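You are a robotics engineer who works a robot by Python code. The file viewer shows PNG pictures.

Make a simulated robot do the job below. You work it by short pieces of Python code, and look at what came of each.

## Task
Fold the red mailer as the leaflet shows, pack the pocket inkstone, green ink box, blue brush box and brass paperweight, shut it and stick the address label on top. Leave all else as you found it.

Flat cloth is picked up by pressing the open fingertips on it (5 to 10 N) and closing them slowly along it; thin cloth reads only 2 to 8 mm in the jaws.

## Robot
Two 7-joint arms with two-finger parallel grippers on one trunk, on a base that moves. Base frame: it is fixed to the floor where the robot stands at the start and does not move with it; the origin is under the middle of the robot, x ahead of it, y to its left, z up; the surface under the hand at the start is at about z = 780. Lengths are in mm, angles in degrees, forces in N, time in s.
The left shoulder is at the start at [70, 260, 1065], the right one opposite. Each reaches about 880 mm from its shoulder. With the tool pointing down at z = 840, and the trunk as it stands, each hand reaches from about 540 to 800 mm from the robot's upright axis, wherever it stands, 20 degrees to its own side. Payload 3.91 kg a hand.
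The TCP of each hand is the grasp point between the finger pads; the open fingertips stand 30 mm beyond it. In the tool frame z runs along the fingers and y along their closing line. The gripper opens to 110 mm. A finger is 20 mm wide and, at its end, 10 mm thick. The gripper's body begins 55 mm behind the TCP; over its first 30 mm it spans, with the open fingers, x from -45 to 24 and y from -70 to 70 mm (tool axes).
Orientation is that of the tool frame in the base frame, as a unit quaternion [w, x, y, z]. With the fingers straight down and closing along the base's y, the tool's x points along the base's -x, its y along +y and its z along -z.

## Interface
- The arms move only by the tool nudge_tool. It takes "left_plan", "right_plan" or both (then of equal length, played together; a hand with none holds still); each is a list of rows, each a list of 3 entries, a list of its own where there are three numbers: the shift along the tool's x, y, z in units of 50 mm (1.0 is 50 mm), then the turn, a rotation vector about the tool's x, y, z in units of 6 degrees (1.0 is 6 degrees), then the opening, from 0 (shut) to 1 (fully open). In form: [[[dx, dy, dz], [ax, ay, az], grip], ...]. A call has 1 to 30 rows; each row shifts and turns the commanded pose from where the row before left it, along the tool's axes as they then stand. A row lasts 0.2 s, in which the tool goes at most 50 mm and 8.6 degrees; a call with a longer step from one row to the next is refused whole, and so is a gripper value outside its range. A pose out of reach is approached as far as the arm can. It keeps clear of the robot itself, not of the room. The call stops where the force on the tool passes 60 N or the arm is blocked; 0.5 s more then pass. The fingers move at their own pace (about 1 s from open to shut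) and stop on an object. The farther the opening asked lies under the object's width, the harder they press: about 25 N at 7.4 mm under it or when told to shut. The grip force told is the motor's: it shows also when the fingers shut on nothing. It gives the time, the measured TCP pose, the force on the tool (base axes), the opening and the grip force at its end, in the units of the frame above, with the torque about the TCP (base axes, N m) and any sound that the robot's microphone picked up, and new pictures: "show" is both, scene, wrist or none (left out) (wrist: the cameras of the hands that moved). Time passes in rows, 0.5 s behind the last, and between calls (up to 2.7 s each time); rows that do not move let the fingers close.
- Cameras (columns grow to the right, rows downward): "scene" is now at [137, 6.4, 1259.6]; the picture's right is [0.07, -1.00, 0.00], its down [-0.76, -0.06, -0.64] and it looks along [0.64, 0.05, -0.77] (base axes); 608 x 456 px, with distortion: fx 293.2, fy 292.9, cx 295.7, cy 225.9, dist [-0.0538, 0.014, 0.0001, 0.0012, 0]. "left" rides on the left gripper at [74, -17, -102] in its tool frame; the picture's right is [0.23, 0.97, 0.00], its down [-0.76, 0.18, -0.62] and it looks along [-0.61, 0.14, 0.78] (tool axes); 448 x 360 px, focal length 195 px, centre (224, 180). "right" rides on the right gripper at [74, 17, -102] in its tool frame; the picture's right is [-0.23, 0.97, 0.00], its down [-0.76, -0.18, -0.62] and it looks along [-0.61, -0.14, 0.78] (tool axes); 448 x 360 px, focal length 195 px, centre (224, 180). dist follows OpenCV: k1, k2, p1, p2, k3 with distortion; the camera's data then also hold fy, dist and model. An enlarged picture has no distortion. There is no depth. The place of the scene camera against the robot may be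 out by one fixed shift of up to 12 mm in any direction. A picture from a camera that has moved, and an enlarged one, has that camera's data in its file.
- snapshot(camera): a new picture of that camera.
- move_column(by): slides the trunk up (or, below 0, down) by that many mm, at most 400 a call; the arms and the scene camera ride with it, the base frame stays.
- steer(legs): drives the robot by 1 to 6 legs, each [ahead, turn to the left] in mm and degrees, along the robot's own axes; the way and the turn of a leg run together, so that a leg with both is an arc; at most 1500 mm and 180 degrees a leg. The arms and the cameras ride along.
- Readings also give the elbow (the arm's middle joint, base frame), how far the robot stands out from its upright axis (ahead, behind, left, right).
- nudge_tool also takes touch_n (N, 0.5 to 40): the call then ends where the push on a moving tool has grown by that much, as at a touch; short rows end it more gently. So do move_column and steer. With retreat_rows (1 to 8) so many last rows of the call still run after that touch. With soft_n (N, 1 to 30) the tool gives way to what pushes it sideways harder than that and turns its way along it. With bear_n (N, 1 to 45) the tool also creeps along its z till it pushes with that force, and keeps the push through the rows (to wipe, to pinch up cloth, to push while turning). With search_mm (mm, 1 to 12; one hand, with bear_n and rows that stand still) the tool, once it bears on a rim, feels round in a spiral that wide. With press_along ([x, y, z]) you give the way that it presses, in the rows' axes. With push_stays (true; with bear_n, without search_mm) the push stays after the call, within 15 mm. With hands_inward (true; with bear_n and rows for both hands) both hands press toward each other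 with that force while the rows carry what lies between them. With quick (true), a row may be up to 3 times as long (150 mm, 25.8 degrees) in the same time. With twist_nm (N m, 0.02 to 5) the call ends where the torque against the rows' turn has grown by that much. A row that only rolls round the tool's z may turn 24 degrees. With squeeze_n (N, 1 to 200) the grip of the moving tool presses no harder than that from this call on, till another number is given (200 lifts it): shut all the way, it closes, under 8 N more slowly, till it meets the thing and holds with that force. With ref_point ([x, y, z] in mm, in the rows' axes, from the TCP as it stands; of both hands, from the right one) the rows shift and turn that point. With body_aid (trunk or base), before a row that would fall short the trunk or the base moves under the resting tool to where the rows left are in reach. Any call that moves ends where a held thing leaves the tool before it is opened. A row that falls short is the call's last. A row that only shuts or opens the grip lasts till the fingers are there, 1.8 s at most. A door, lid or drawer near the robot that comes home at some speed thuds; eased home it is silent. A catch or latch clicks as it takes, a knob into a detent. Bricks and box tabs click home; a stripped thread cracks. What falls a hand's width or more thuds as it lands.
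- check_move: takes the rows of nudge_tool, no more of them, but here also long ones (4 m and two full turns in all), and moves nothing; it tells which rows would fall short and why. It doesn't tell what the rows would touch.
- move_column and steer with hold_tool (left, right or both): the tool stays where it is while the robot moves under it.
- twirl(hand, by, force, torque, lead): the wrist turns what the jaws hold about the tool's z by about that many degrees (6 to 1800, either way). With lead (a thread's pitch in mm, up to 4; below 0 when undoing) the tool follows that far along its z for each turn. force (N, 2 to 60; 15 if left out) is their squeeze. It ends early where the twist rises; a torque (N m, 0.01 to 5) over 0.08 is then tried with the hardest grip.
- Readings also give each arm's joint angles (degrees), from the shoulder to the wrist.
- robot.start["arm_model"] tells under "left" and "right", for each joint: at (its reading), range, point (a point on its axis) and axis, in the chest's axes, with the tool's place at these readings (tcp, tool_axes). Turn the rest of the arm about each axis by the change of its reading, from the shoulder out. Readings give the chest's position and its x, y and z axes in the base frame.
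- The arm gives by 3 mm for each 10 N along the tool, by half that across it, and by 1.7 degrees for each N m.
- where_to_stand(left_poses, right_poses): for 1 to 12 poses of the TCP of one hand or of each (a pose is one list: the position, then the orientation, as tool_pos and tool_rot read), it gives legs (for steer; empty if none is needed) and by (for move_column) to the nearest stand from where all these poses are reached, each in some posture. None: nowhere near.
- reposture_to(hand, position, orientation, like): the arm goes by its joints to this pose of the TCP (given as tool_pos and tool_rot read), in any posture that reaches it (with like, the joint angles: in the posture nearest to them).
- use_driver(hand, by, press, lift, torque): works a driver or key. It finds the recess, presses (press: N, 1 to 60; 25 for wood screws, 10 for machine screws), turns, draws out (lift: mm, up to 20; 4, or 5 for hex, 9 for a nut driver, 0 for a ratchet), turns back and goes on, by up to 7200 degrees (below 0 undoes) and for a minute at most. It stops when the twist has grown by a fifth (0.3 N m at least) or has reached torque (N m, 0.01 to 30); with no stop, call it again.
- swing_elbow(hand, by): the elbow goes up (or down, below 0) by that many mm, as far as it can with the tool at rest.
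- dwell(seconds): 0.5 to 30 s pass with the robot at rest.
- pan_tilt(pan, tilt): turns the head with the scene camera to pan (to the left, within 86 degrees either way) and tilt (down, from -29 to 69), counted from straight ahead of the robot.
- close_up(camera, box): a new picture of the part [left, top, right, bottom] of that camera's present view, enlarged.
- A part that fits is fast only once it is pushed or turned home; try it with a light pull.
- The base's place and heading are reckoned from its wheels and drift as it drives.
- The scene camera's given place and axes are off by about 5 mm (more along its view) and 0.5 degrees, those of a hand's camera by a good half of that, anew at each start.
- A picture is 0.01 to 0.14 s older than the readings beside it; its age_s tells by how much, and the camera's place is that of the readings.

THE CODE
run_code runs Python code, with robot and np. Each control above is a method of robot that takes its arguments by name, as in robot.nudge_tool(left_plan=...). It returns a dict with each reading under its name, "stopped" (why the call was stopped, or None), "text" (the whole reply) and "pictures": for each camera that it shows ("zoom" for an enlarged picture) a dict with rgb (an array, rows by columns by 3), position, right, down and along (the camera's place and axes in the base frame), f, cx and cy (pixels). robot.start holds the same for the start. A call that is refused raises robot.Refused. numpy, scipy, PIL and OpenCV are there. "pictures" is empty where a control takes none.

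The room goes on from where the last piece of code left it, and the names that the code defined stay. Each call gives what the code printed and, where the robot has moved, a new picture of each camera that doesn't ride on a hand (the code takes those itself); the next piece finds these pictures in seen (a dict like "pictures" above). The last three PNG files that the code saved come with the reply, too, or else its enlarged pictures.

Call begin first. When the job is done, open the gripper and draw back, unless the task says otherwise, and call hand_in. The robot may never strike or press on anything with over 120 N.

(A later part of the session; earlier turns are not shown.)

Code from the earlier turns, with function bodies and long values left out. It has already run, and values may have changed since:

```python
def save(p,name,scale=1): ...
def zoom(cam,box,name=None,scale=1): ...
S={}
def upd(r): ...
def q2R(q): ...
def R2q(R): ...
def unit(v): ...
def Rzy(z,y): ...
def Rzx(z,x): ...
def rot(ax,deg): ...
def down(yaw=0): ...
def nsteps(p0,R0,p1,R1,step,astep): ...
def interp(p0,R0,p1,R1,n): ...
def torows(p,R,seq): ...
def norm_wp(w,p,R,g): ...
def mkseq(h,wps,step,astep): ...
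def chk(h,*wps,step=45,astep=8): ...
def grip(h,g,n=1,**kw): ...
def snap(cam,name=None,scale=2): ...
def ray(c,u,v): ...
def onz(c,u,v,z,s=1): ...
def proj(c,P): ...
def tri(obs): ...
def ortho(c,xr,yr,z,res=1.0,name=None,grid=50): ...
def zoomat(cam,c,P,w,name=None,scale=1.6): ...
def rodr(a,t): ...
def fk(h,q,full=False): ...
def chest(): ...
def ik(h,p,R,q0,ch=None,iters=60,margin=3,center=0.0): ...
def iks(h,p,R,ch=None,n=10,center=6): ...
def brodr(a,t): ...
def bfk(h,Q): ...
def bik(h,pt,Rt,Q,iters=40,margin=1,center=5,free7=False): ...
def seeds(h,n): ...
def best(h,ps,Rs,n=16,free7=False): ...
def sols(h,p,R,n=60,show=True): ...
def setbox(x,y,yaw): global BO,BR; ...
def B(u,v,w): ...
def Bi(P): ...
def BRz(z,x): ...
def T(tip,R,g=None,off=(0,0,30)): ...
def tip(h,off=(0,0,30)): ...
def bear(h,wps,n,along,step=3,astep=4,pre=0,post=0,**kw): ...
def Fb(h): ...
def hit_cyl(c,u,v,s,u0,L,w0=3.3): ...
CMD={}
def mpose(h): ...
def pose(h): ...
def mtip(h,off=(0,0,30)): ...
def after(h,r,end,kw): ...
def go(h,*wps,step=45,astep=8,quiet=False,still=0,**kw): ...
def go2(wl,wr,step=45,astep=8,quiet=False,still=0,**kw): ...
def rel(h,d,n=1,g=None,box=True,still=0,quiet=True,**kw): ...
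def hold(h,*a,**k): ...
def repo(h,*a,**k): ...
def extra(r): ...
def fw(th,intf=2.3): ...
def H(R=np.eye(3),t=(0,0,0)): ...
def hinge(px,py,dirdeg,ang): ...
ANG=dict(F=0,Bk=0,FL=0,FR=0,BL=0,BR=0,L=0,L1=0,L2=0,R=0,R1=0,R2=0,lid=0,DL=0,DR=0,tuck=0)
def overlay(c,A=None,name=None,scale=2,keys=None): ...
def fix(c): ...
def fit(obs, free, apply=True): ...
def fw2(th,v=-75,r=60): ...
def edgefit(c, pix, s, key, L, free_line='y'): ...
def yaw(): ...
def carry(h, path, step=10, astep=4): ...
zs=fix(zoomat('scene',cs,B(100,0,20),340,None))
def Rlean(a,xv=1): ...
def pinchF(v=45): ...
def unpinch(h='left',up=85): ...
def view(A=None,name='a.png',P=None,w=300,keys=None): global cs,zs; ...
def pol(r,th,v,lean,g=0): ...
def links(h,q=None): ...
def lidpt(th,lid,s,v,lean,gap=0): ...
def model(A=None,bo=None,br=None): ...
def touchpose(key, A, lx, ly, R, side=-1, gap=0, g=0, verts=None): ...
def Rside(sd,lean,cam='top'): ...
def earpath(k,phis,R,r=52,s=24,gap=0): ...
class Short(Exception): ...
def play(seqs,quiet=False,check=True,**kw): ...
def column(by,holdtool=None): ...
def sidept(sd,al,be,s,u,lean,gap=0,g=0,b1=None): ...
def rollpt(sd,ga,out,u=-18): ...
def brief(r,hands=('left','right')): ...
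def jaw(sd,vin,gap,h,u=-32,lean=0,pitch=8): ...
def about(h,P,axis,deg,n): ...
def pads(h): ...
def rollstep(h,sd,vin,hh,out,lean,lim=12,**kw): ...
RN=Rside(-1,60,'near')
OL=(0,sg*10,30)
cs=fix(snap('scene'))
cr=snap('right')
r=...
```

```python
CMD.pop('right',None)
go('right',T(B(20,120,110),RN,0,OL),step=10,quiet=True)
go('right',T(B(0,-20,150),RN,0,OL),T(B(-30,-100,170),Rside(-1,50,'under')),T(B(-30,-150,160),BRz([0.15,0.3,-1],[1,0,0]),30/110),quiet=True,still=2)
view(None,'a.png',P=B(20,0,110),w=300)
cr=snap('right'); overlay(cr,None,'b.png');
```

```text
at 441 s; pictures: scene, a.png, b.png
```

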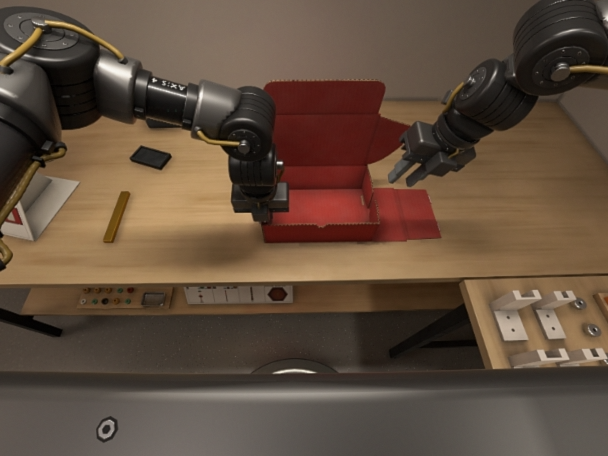

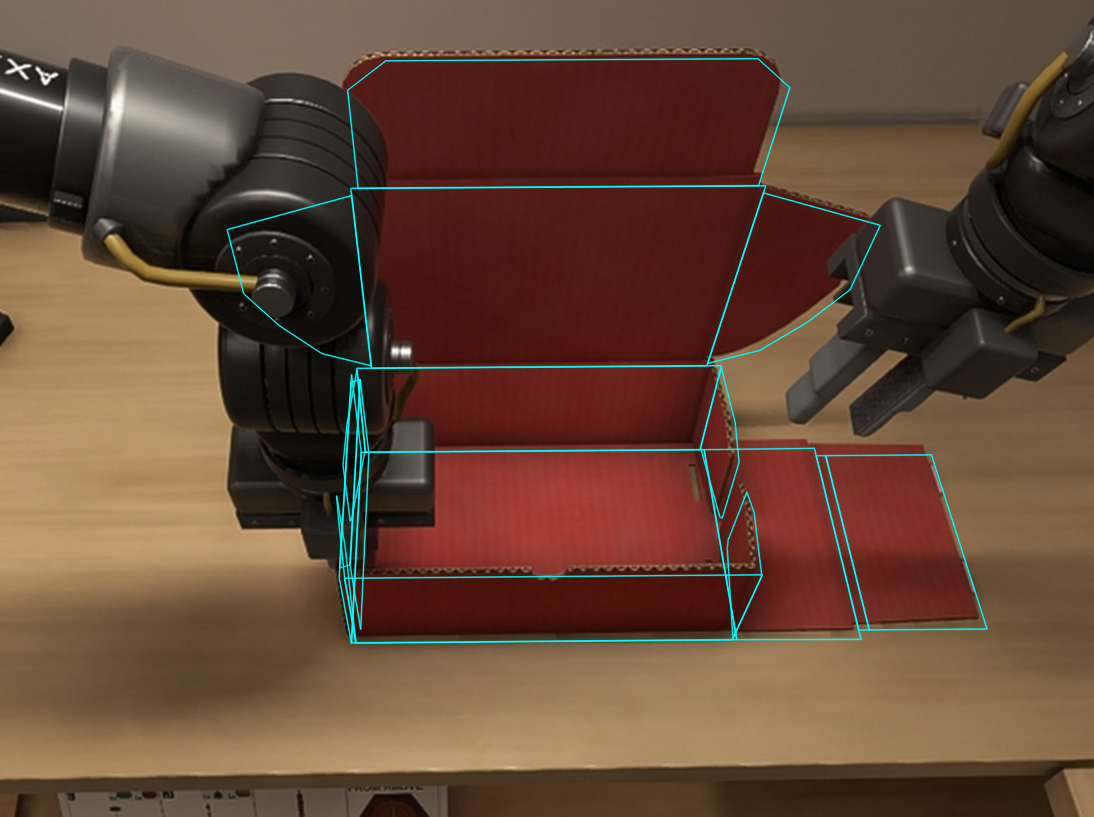

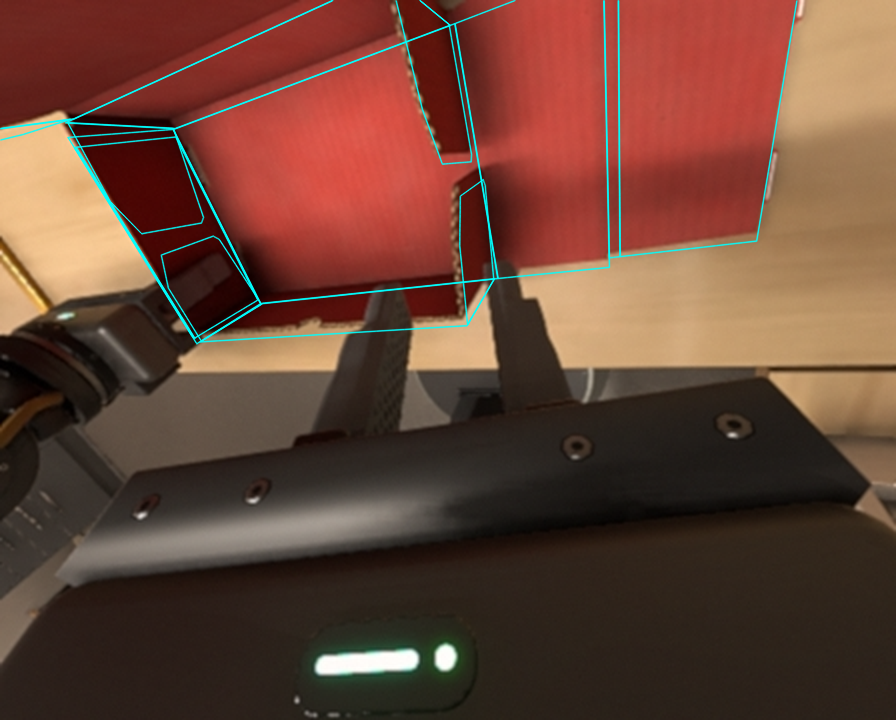

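```python
fit([(zs,978,618,1.8,'R2',1),(zs,922,445,1.8,'R2',2),(zs,855,628,1.8,'R',1),(zs,754,567,1.8,'F',2),(zs,716,361,1.8,'Bk',1),(zs,695,443,1.8,'base',1),(zs,761,176,1.8,'lid',1),(zs,753,51,1.8,'tuck',2),(zs,381,55,1.8,'tuck',3),(zs,350,634,1.8,'base',3)],['x','y','yaw','F','Bk','lid'])
print(pads('left'))
ANG['BR']=90
_,M=model(); tp=(M['BR']@[60,38,0,1])[:3]; print(Bi(tp))
pch=np.radians(12); RE2=BRz([np.sin(pch),0,-np.cos(pch)],[1,0,0]); up=-RE2[:,2]
go('right',T(tp+up*70,RE2,26/110),still=2,quiet=True)
cr=snap('right'); overlay(cr,None,'b.png');
```

```text
{'x': 535.0, 'y': -297.9, 'yaw': 0.5, 'F': 88.7, 'Bk': 86.8, 'lid': 6.9} res [1.  1.3 0.4 1.5 0.2 2.5 2.  1.6 0.9 1.4]
(array([-37.5 , 116.74,  30.9 ]), array([-37.48, 125.24,  30.91]))
[  22.21 -124.     43.09]
at 442 s; pictures: scene, b.png
```

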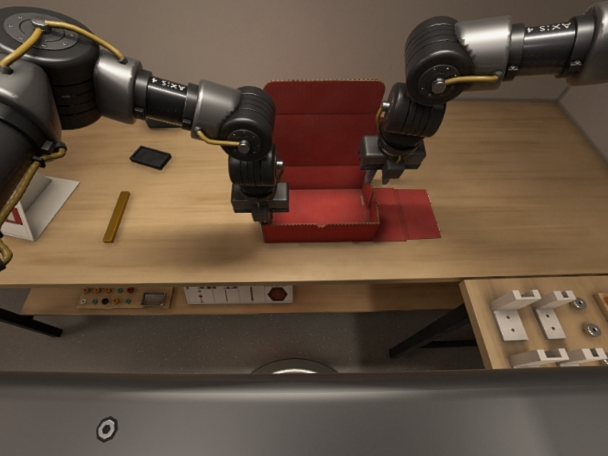

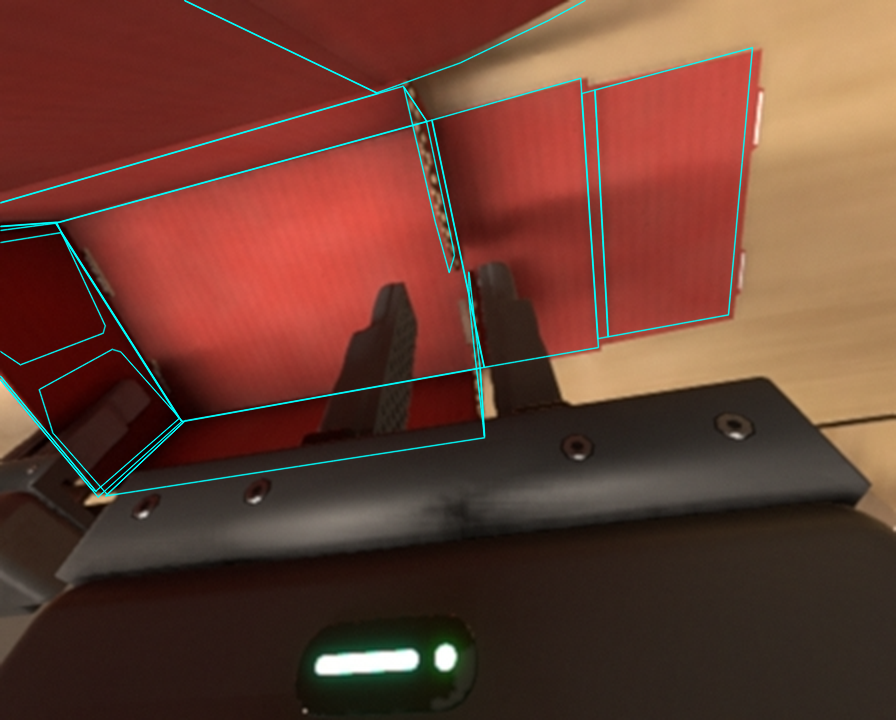

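```python
setbox(535,-300.2,0.5); ANG.update(Bk=86,lid=8,F=89.5)
_,M=model(); tp=(M['BR']@[60,38,0,1])[:3]
go('right',T(tp,RE2),step=15,still=1,quiet=True)
grip('right',0)
CMD.pop('left',None)
grip('left',14/110,n=2)
go('right',*about('right',B(80,0,1.7),BR@[0,1,0],-4.5,4),still=2); print(Fb('left'))
cl=snap('left','c.png')
r=grip('left',0,squeeze_n=6); print(extra(r))
for i in range(6):
    r=rel('left',[0,0,-2],still=2); print(Bi(mtip('left')),Fb('left'),S['left_finger_gap'],S['left_gripper_force'],extra(r)[37:])
    if 'click' in r['text'] or Fb('left')[2]>25: break
view(None,'a.png',P=B(20,0,110),w=300);
```

```text
t=444 right tipB=[  23.3 -123.1   44.5] zB=[ 0.21 -0.   -0.98] FB=[-0.1  1.4 -0.8] gap=2.5 gf=25 J=[  92   24 -114   99  -64  -13  -17]
t=445 left tipB=[-37.4 122.9  30.7] zB=[ 0.14  0.   -0.99] FB=[ 0.1 -0.9  0.5] gap=13.5 gf=1 J=[  92    6 -114   99  -67  -10    3]
t=447 right tipB=[  21.2 -123.1   40.1] zB=[ 0.28  0.   -0.96] FB=[-0.5  0.8 -0.3] gap=2.4 gf=25 J=[  92   25 -114  102  -62  -19  -15]
[-0.21 -0.7   0.4 ]
t=447 left tipB=[-37.7 123.2  30.5] zB=[ 0.14  0.   -0.99] FB=[ 1.  -0.2  0.3] gap=9.1 gf=7 J=[  92    6 -114   99  -66  -10    3]
stops so far: 1, the hardest at 61 N
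[-37.74 123.2   30.49] [-0.2  0.5  4.9] 9.1 6.8 
[-37.06 122.8   30.62] [1.61 1.69 7.7 ] 9.0 6.6 
[-38.76 123.21  29.42] [1.22 1.89 7.4 ] 8.9 6.7 
[-37.55 123.8   25.32] [-0.39  0.9   7.9 ] 9.0 6.9 
[-37.72 123.3   25.21] [-0.8   0.41  8.1 ] 9.0 6.8 
[-37.51 123.5   23.01] [-0.69  1.51  6.4 ] 9.0 6.7
at 452 s; pictures: scene, c.png, a.png
```

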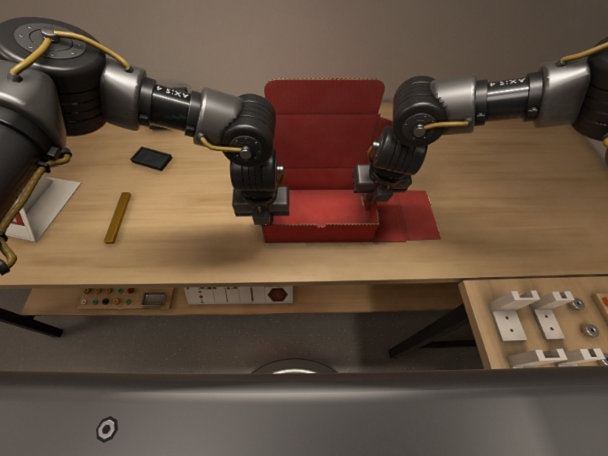

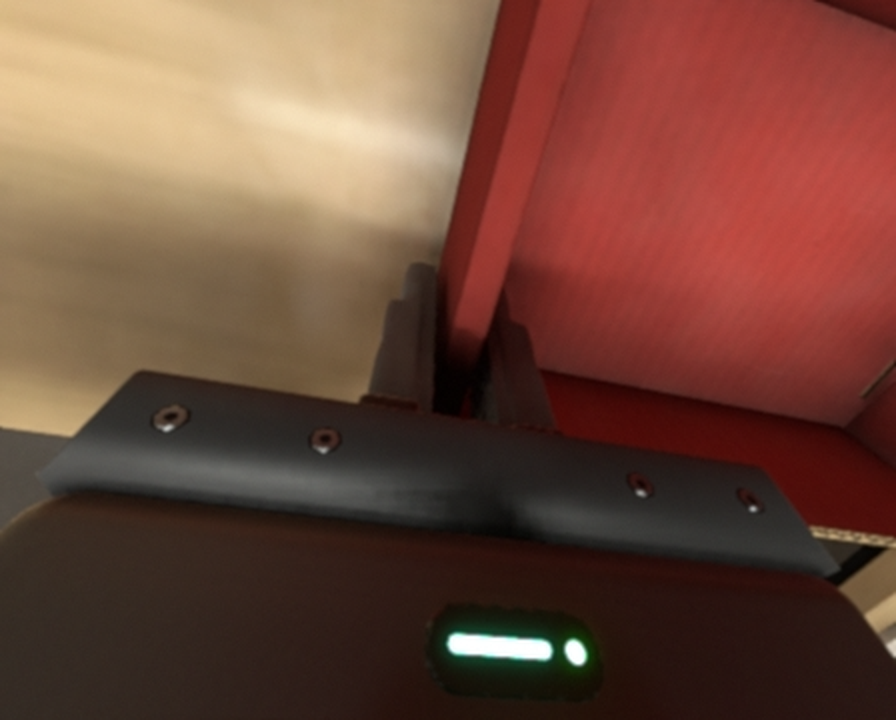

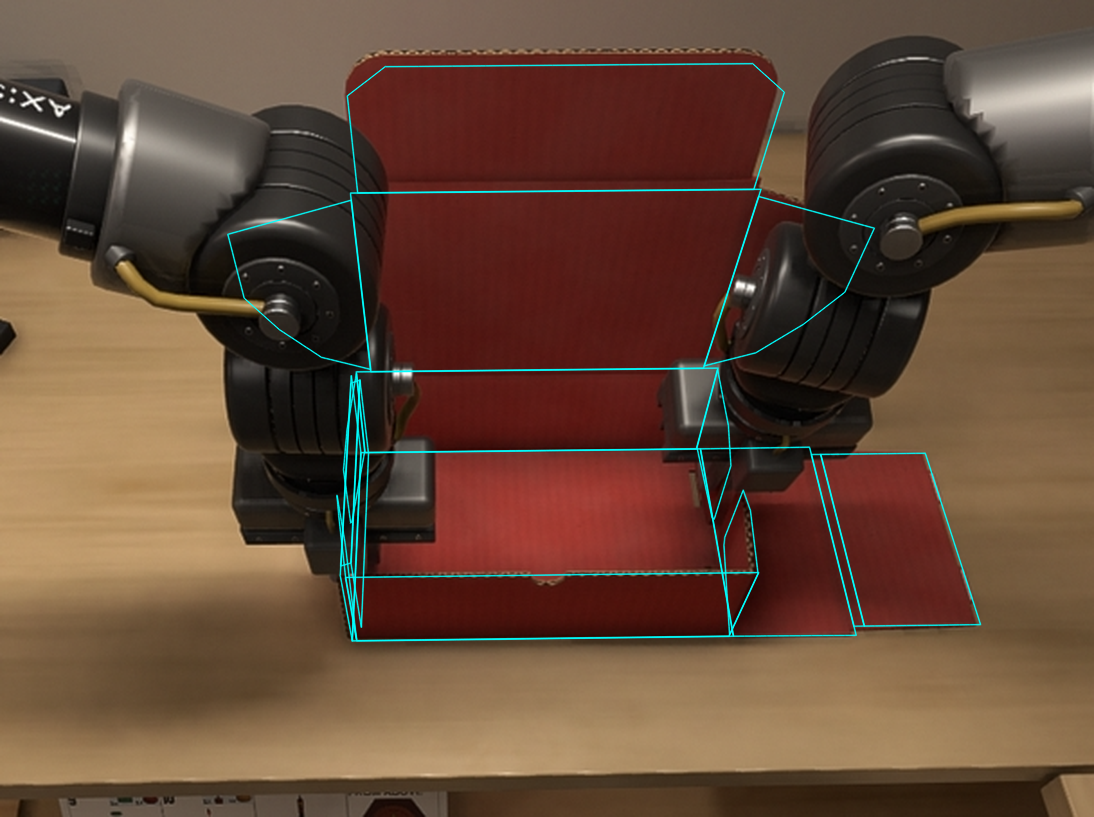

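```python
CMD.pop('left',None)
rel('left',[0,0,2],still=1)
for gp in (14,20,30):
    r=grip('left',gp/110,n=3,squeeze_n=200)
cl=snap('left','c.png')
cs=fix(snap('scene')); z2=zoomat('scene',cs,B(-50,112,50),90,'a.png',1.5)
```

```text
t=454 left tipB=[-37.  123.3  22.9] zB=[ 0.14  0.   -0.99] FB=[ 0.7 -0.8  0.3] gap=14.3 gf=0 J=[  90    6 -115   99  -66  -11    2]
t=454 left tipB=[-37.9 122.5  23.4] zB=[ 0.14  0.   -0.99] FB=[0.3 0.1 0.1] gap=20.0 gf=0 J=[  90    6 -115   98  -66  -11    2]
t=456 left tipB=[-38.2 122.7  23.2] zB=[ 0.14  0.   -0.99] FB=[-0.2  0.  -0.5] gap=29.9 gf=0 J=[  90    6 -115   98  -66  -11    2]
at 456 s; pictures: scene, c.png, a.png
```

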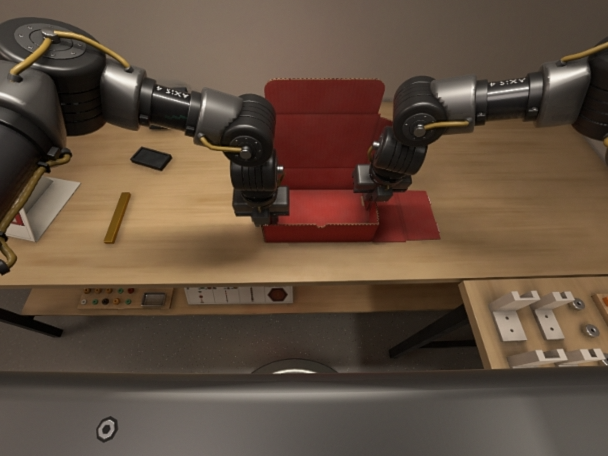

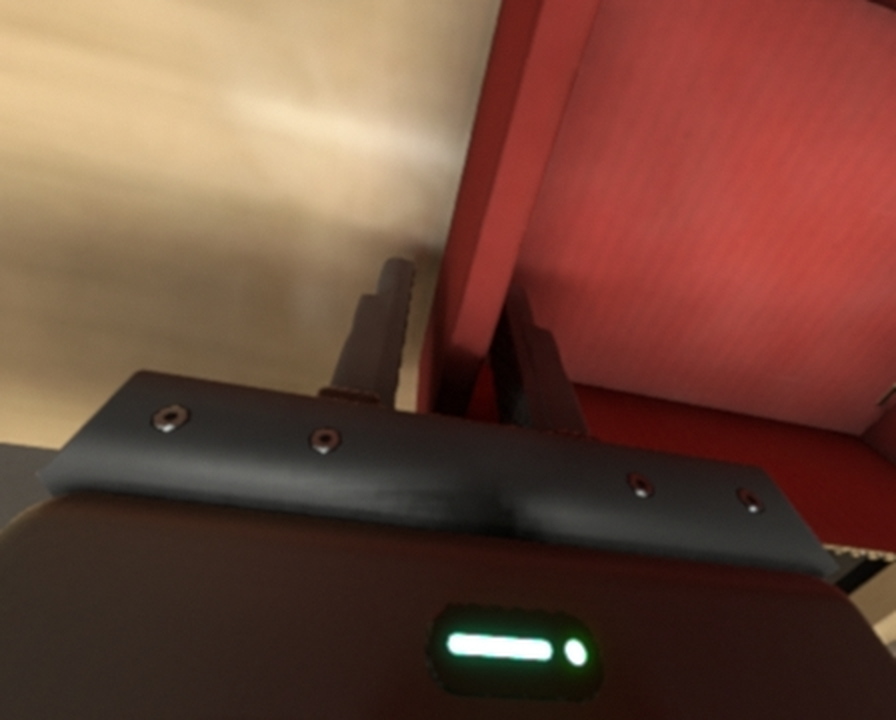

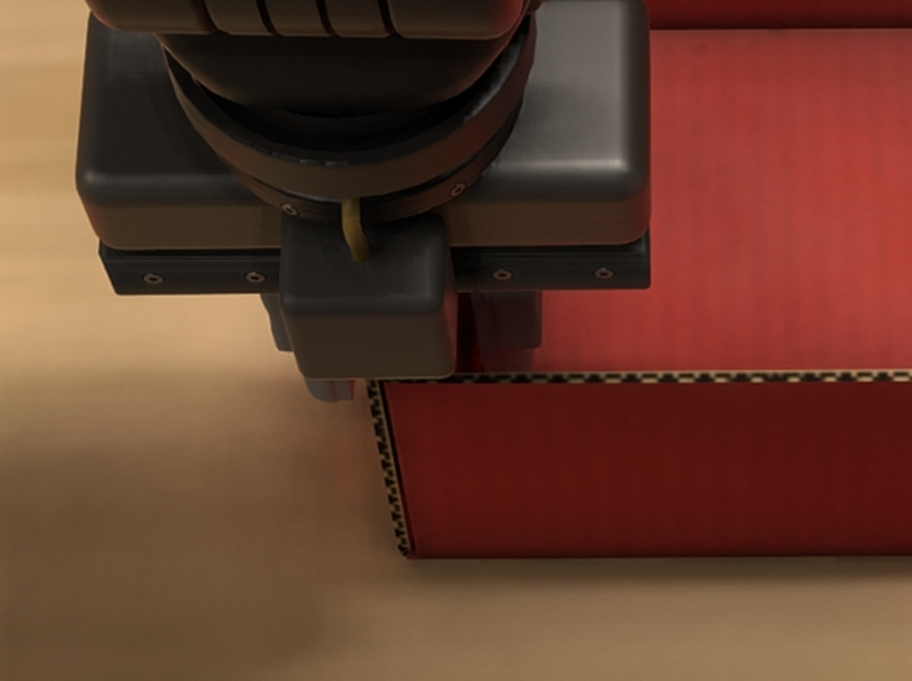

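```python
p,R=pose('left')
go('left',(p-R[:,2]*50,R),step=10,still=1)
cs=fix(snap('scene')); z2=zoomat('scene',cs,B(-20,112,50),90,'a.png',1.5)
cl=snap('left','c.png')
```

```text
t=457 left tipB=[-46.  123.1  71.2] zB=[ 0.15  0.   -0.99] FB=[0.2 0.7 0.2] gap=29.8 gf=0 J=[  95    7 -111  104  -70   -8    6]
at 457 s; pictures: scene, a.png, c.png
```

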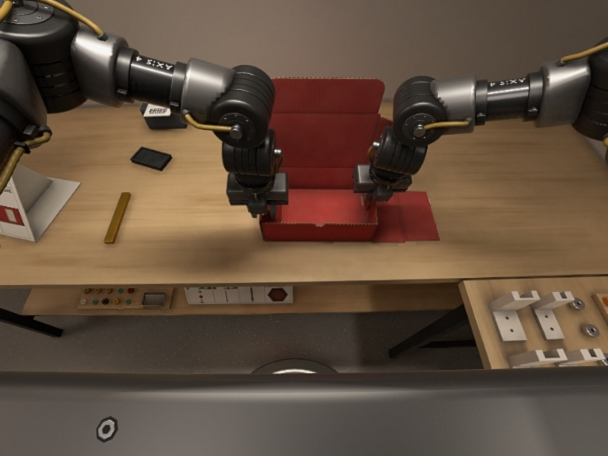

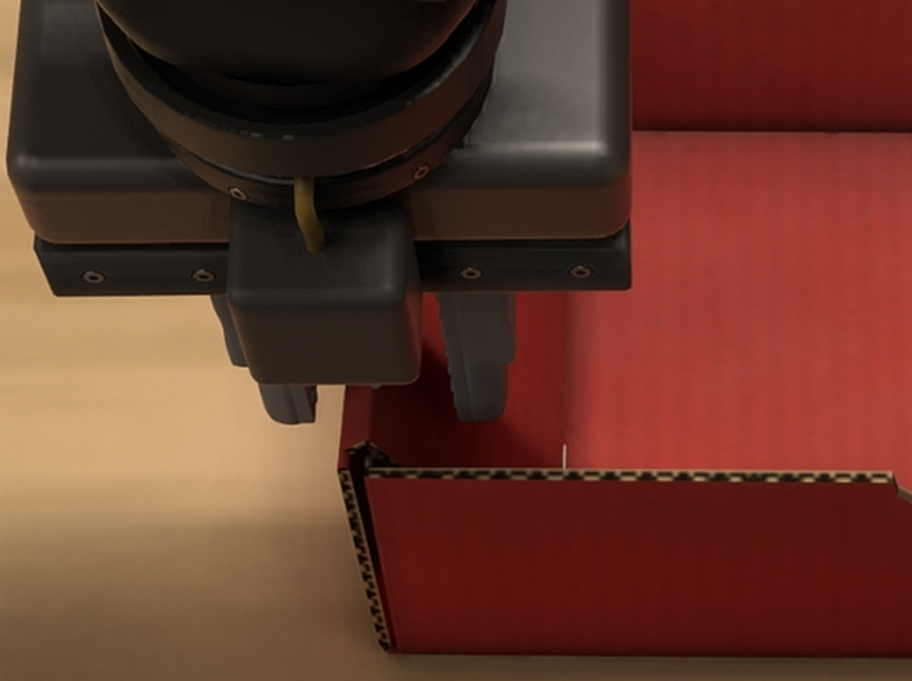

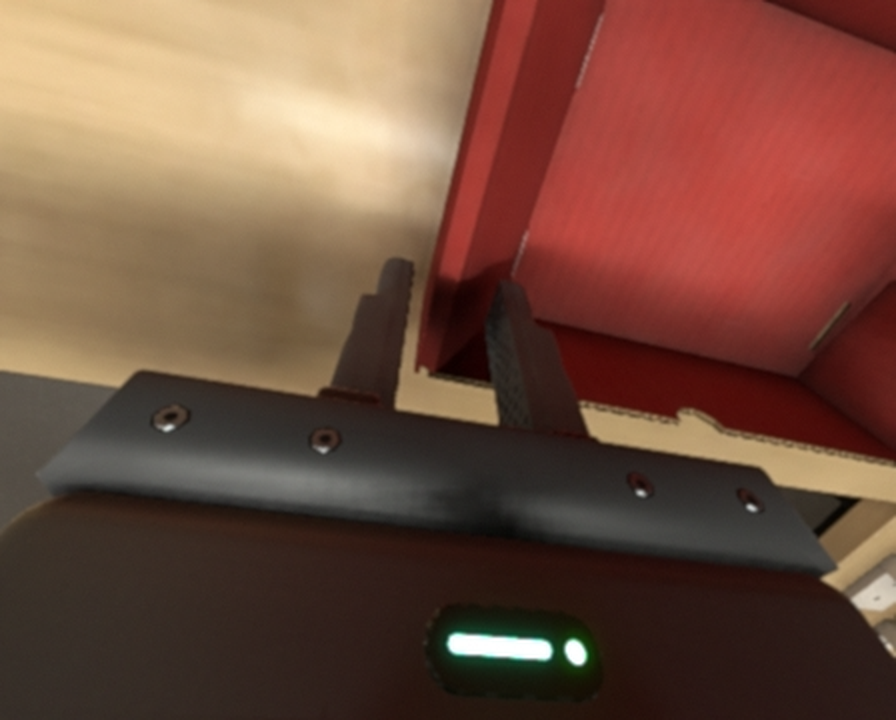

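```python
p,R=pose('left')
go('left',(p-R[:,2]*45,R),step=15,quiet=True)
RT=rot(BR@[0,1,0],-8)@Rside(1,0,'far')
go('left',T(B(-25,135,135),RT,0),still=2)
ANG.update(Bk=90,lid=2,L=87,L1=55,L2=96)
view(None,'a.png',P=B(0,0,60),w=240)
cl=snap('left'); overlay(cl,None,'b.png')
z2=zoomat('scene',cs,B(-50,112,50),90,None); overlay(fix(z2),None,'c.png',1.5);
```

```text
t=459 left tipB=[-24.5 135.2 132.9] zB=[ 0.13  0.   -0.99] FB=[0.2 0.6 0.1] gap=0.1 gf=19 J=[ 104    9 -111  104  -69    2    5]
at 459 s; pictures: scene, a.png, b.png, c.png
```

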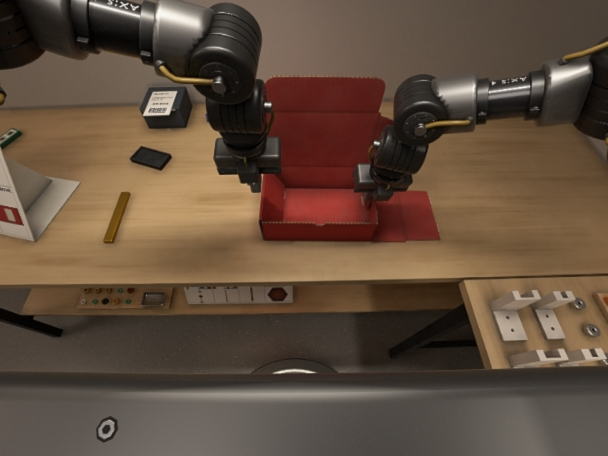

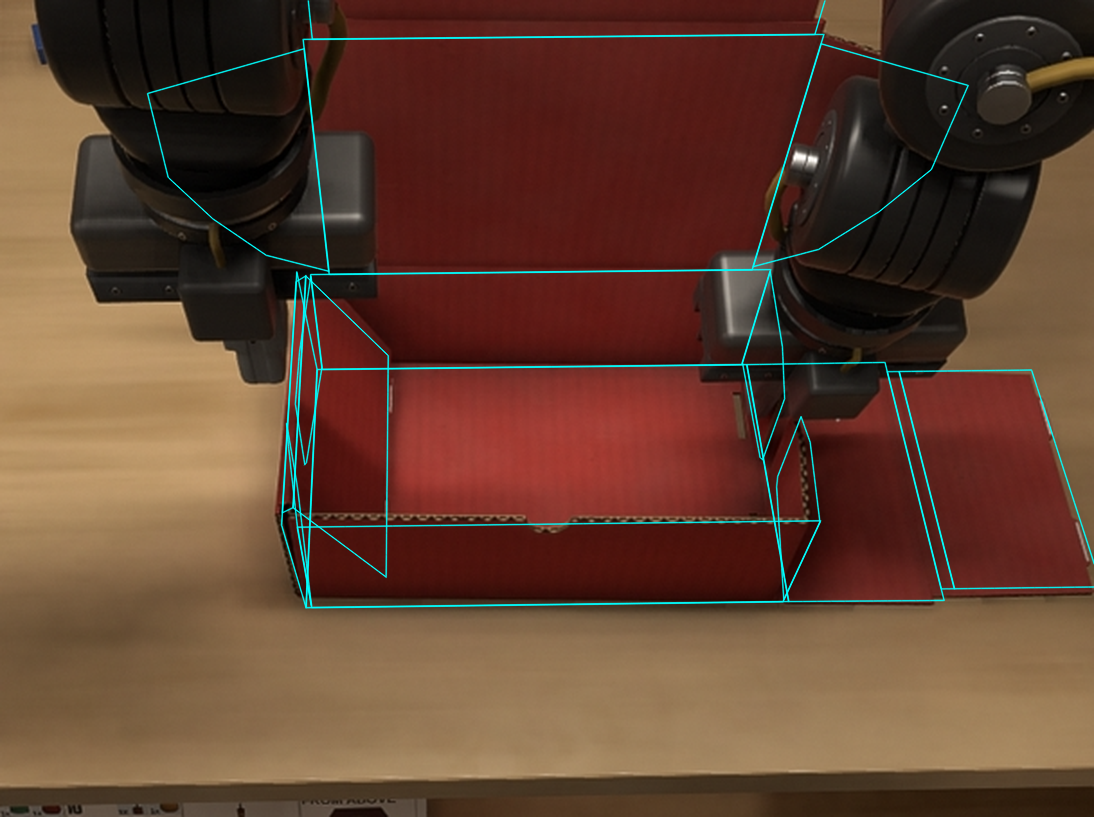

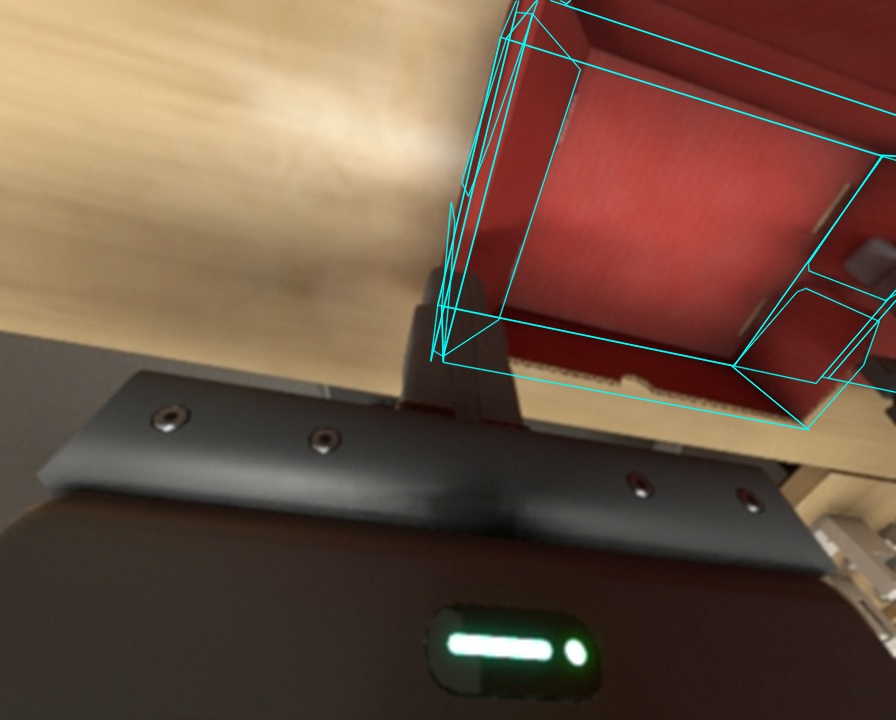

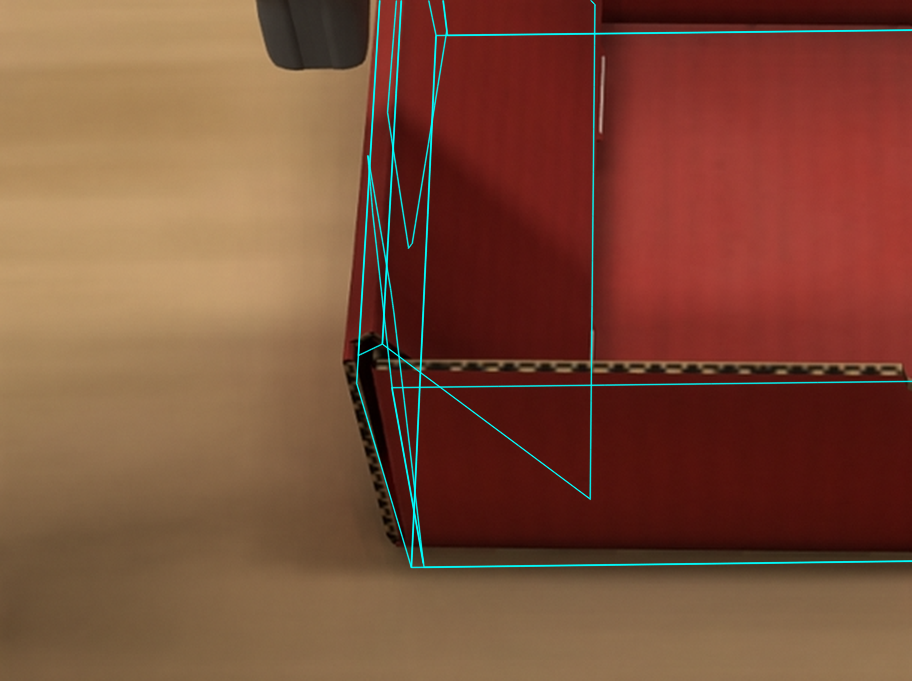

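```python
z2=fix(z2)
fit([(zs,1091,592,1.8,'R2',1),(zs,1027,373,1.8,'R2',2),(zs,933,602,1.8,'R',1),(zs,806,521,1.8,'F',2),(z2,377,363,1.5,'F',1),(z2,398,545,1.5,'base',3),(z2,349,362,1.5,'L',2),(z2,373,338,1.5,'L2',3)],['x','y','yaw','F','L','L1'])
W,_=model(); top=Bi((W['L2'][0]+W['L2'][3])/2); print(top)
RT=rot(BR@[0,1,0],-8)@Rside(1,0,'far')
go('left',T(B(-22,top[1],105),RT,0),still=1,quiet=True)
go('left',T(B(-22,top[1],82),RT,0),step=2,touch_n=3)
for i in range(10):
    r=rel('left',[0,-0.25 if i<6 else 0,-1.5],still=2); print(Bi(mtip('left')),Fb('left'),Fb('right'),extra(r)[37:])
    if 'click' in r['text'] or Fb('left')[2]>33: break
cs=fix(snap('scene')); z2=zoomat('scene',cs,B(-20,112,50),100,'a.png',1.5)
cl=snap('left','b.png')
```

```text
{'x': 538.4, 'y': -296.7, 'yaw': -0.7, 'F': 89.3, 'L': 88.8, 'L1': 128.1} res [1.1 1.  0.6 1.5 1.8 1.8 1.  1.1]
[ -0.   123.11  79.58]
t=462 left tipB=[-21.1 124.6  89. ] zB=[ 0.13  0.   -0.99] FB=[-0.2 -0.6 -0.4] gap=0.1 gf=18 J=[ 100    7 -114  100  -66   -2    1]
   stopped in row 10 (left hand): the force on the tool changed by as much as was asked; the commanded pose now lies on the row's line, as far along as the tool got
[-21.08 124.51  88.67] [-0.81  1.09  5.1 ] [-0.1  0.1  0.1] 
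[-21.08 124.31  88.57] [0.5  0.41 4.6 ] [0.09 0.5  0.1 ] 
[-21.96 122.9   87.07] [0.49 0.81 8.3 ] [-0.29 -0.9   0.1 ] 
[-22.11 122.    87.96] [-0.1 -0.1 10.7] [0.89 0.51 0.2 ] 
[-22.1  121.5   87.56] [ 0.  -0.4 12.8] [ 1.51 -0.68  0.2 ] 
[-21.27 119.05  86.46] [-0.67 -2.11 14.9 ] [ 1.09  0.61 -0.1 ] 
[-21.27 119.05  86.46] [-0.39 -0.9  18.6 ] [ 1.2   0.31 -0.8 ] 
[-21.09 119.    86.39] [-0.2 -0.4 20.3] [0.3 0.4 0.6] 
[-21.19 118.99  86.39] [-0.4 -0.2 25.5] [ 1.2  -0.19  0.3 ] 
[-21.14 119.09  86.29] [ 0.1  0.3 29.8] [ 1.4  -0.18  0.2 ]
at 469 s; pictures: scene, a.png, b.png
```

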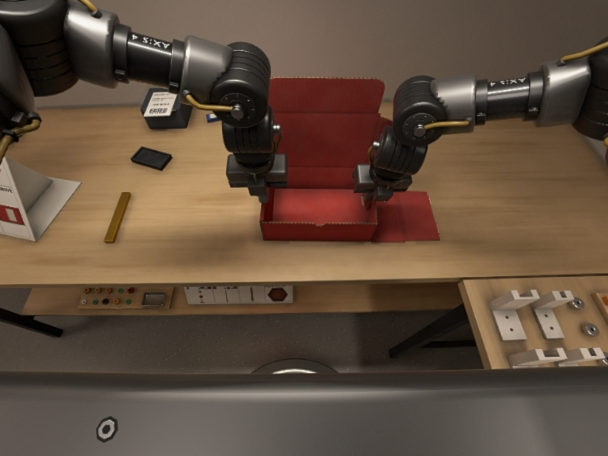

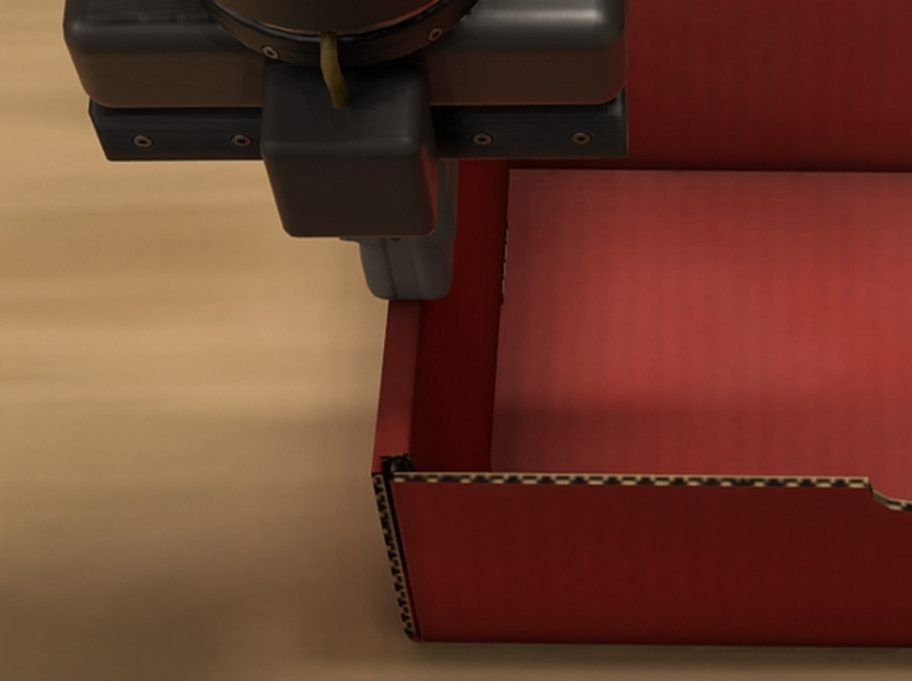

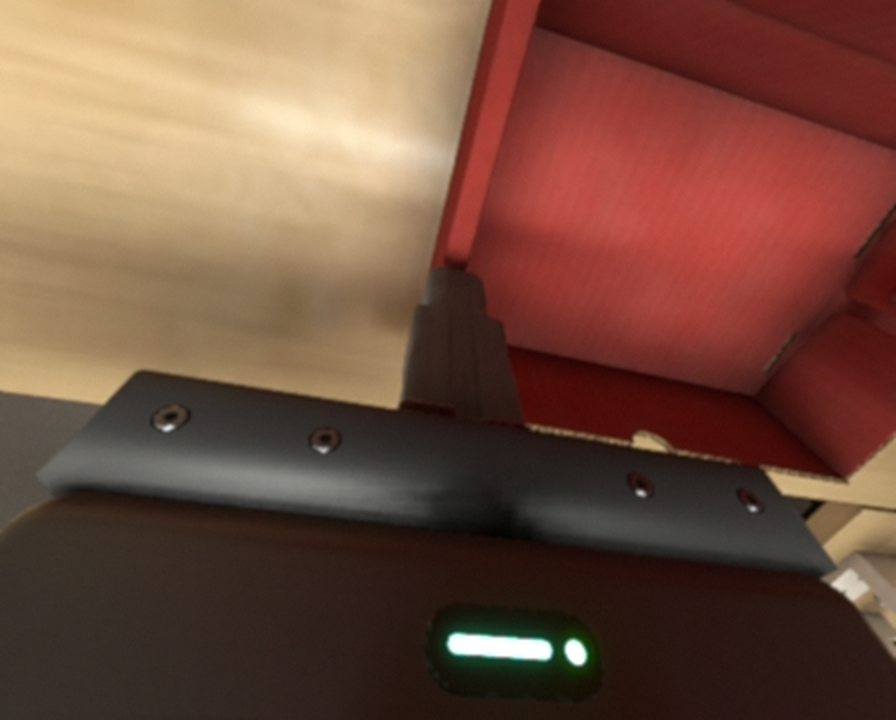

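```python
rel('left',[0,0,3],still=1,quiet=False)
grip('right',26/110)
p,R=pose('right')
go('right',(p-R[:,2]*85,R),step=20,quiet=True)
RI=Rside(-1,52,'far')
go('right',T(B(-22,-90,150),Rside(-1,30,'far'),0),T(B(-22,0,110),RI),still=1,quiet=True)
cr=snap('right'); z=zoomat('right',cr,B(0,115,10),110,'a.png',2.2)
view(dict(L=90,L1=90,L2=82,lid=8),'b.png',P=B(0,0,60),w=240)
go('right',T(B(-22,70,45),RI),T(B(-22,88,22),RI),step=15,still=2)
```

```text
t=469 left tipB=[-21.2 119.   86.4] zB=[ 0.14 -0.   -0.99] FB=[-0.3 -0.9 22. ] gap=0.1 gf=19 J=[  99    7 -114   99  -66   -2    1]
t=471 right tipB=[  19.8 -126.5   39.5] zB=[ 0.29  0.01 -0.96] FB=[ 0.4 -0.5 -0.6] gap=26.3 gf=0 J=[  92   25 -114  102  -63  -20  -15]
t=477 right tipB=[-22.2  89.8  21.9] zB=[-0.01  0.79 -0.61] FB=[-0.6  0.4 -0.3] gap=0.0 gf=19 J=[ 68  25 -98  88 -27   9 -32]
at 477 s; pictures: scene, a.png, b.png
```

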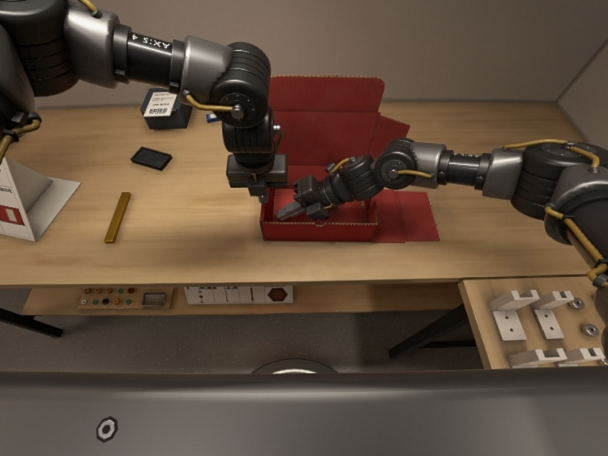

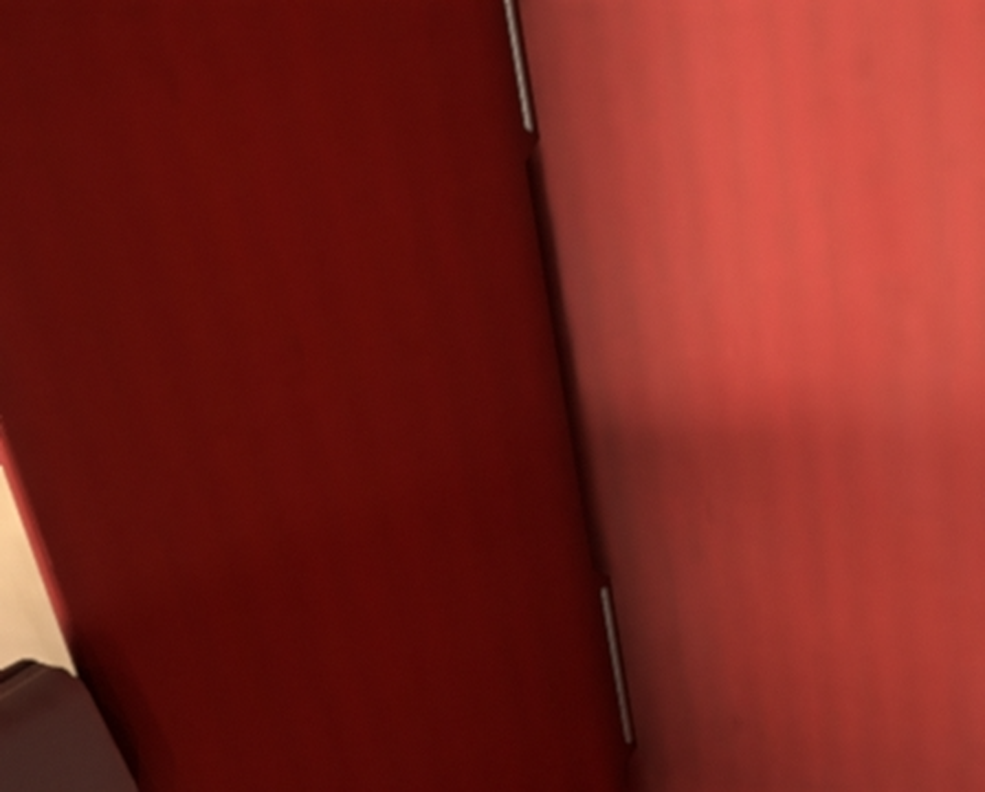

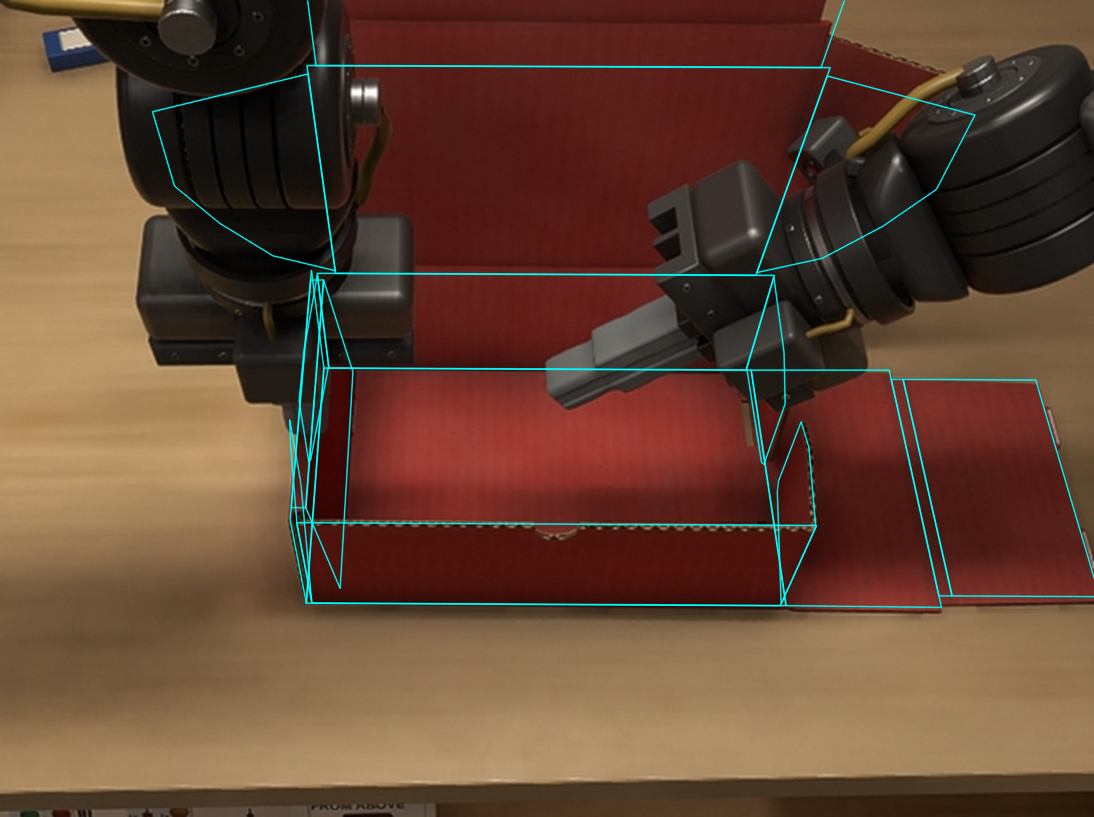

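```python
go('right',T(B(-22,101,20),RI),step=5,still=1,quiet=True)
for i in range(12):
    r=rel('right',[0,2,0],still=2); print(Bi(mtip('right')),Fb('right'),Fb('left'),Bi(mtip('left')),extra(r)[37:])
    if 'click' in r['text'] or abs(Fb('right')[1])>14: break
print(r['text'][-200:])
cr=snap('right','b.png'); z=zoomat('right',cr,B(20,118,10),130,'a.png',2.2)
```

```text
[-22.73 101.76  20.25] [-0.21  0.5   0.6 ] [-1.69 -0.62 20.4 ] [-21.19 118.89  86.39] 
[-22.65 104.    19.77] [-0.65 -4.21 -1.4 ] [ 0.7  -0.29 20.  ] [-21.19 118.95  86.39] 
[-22.53 104.46  19.75] [-1.11 -7.81  1.  ] [ 0.98  1.31 19.2 ] [-21.19 118.85  86.39] 
[-23.21 105.12  20.51] [ -1.68 -10.42   2.5 ] [ 0.98  1.71 20.1 ] [-21.2  119.21  86.39] 
[-22.61 105.7   20.77] [ -1.56 -11.62   2.1 ] [ 1.77  2.62 20.1 ] [-20.45 120.68  86.79] 
[-21.73 106.86  21.  ] [ -1.94 -13.82   0.6 ] [ 1.15  4.01 20.6 ] [-20.42 121.14  86.79] 
[-21.65 108.96  19.3 ] [ -2.21 -16.13   1.9 ] [ 1.13  5.81 20.3 ] [-22.08 122.44  86.79] 
41.0, 445.0]
chest position: [-2.8, -238.5, 1204.1]
chest axes: [[1.0, -0.0047, 0.002], [0.0046, 1.0, 0.0013], [-0.0021, -0.0013, 1.0]]
head pan, tilt: [0.0, 58.0]
stops so far: 1, the hardest at 61 N
at 483 s; pictures: scene, b.png, a.png
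```

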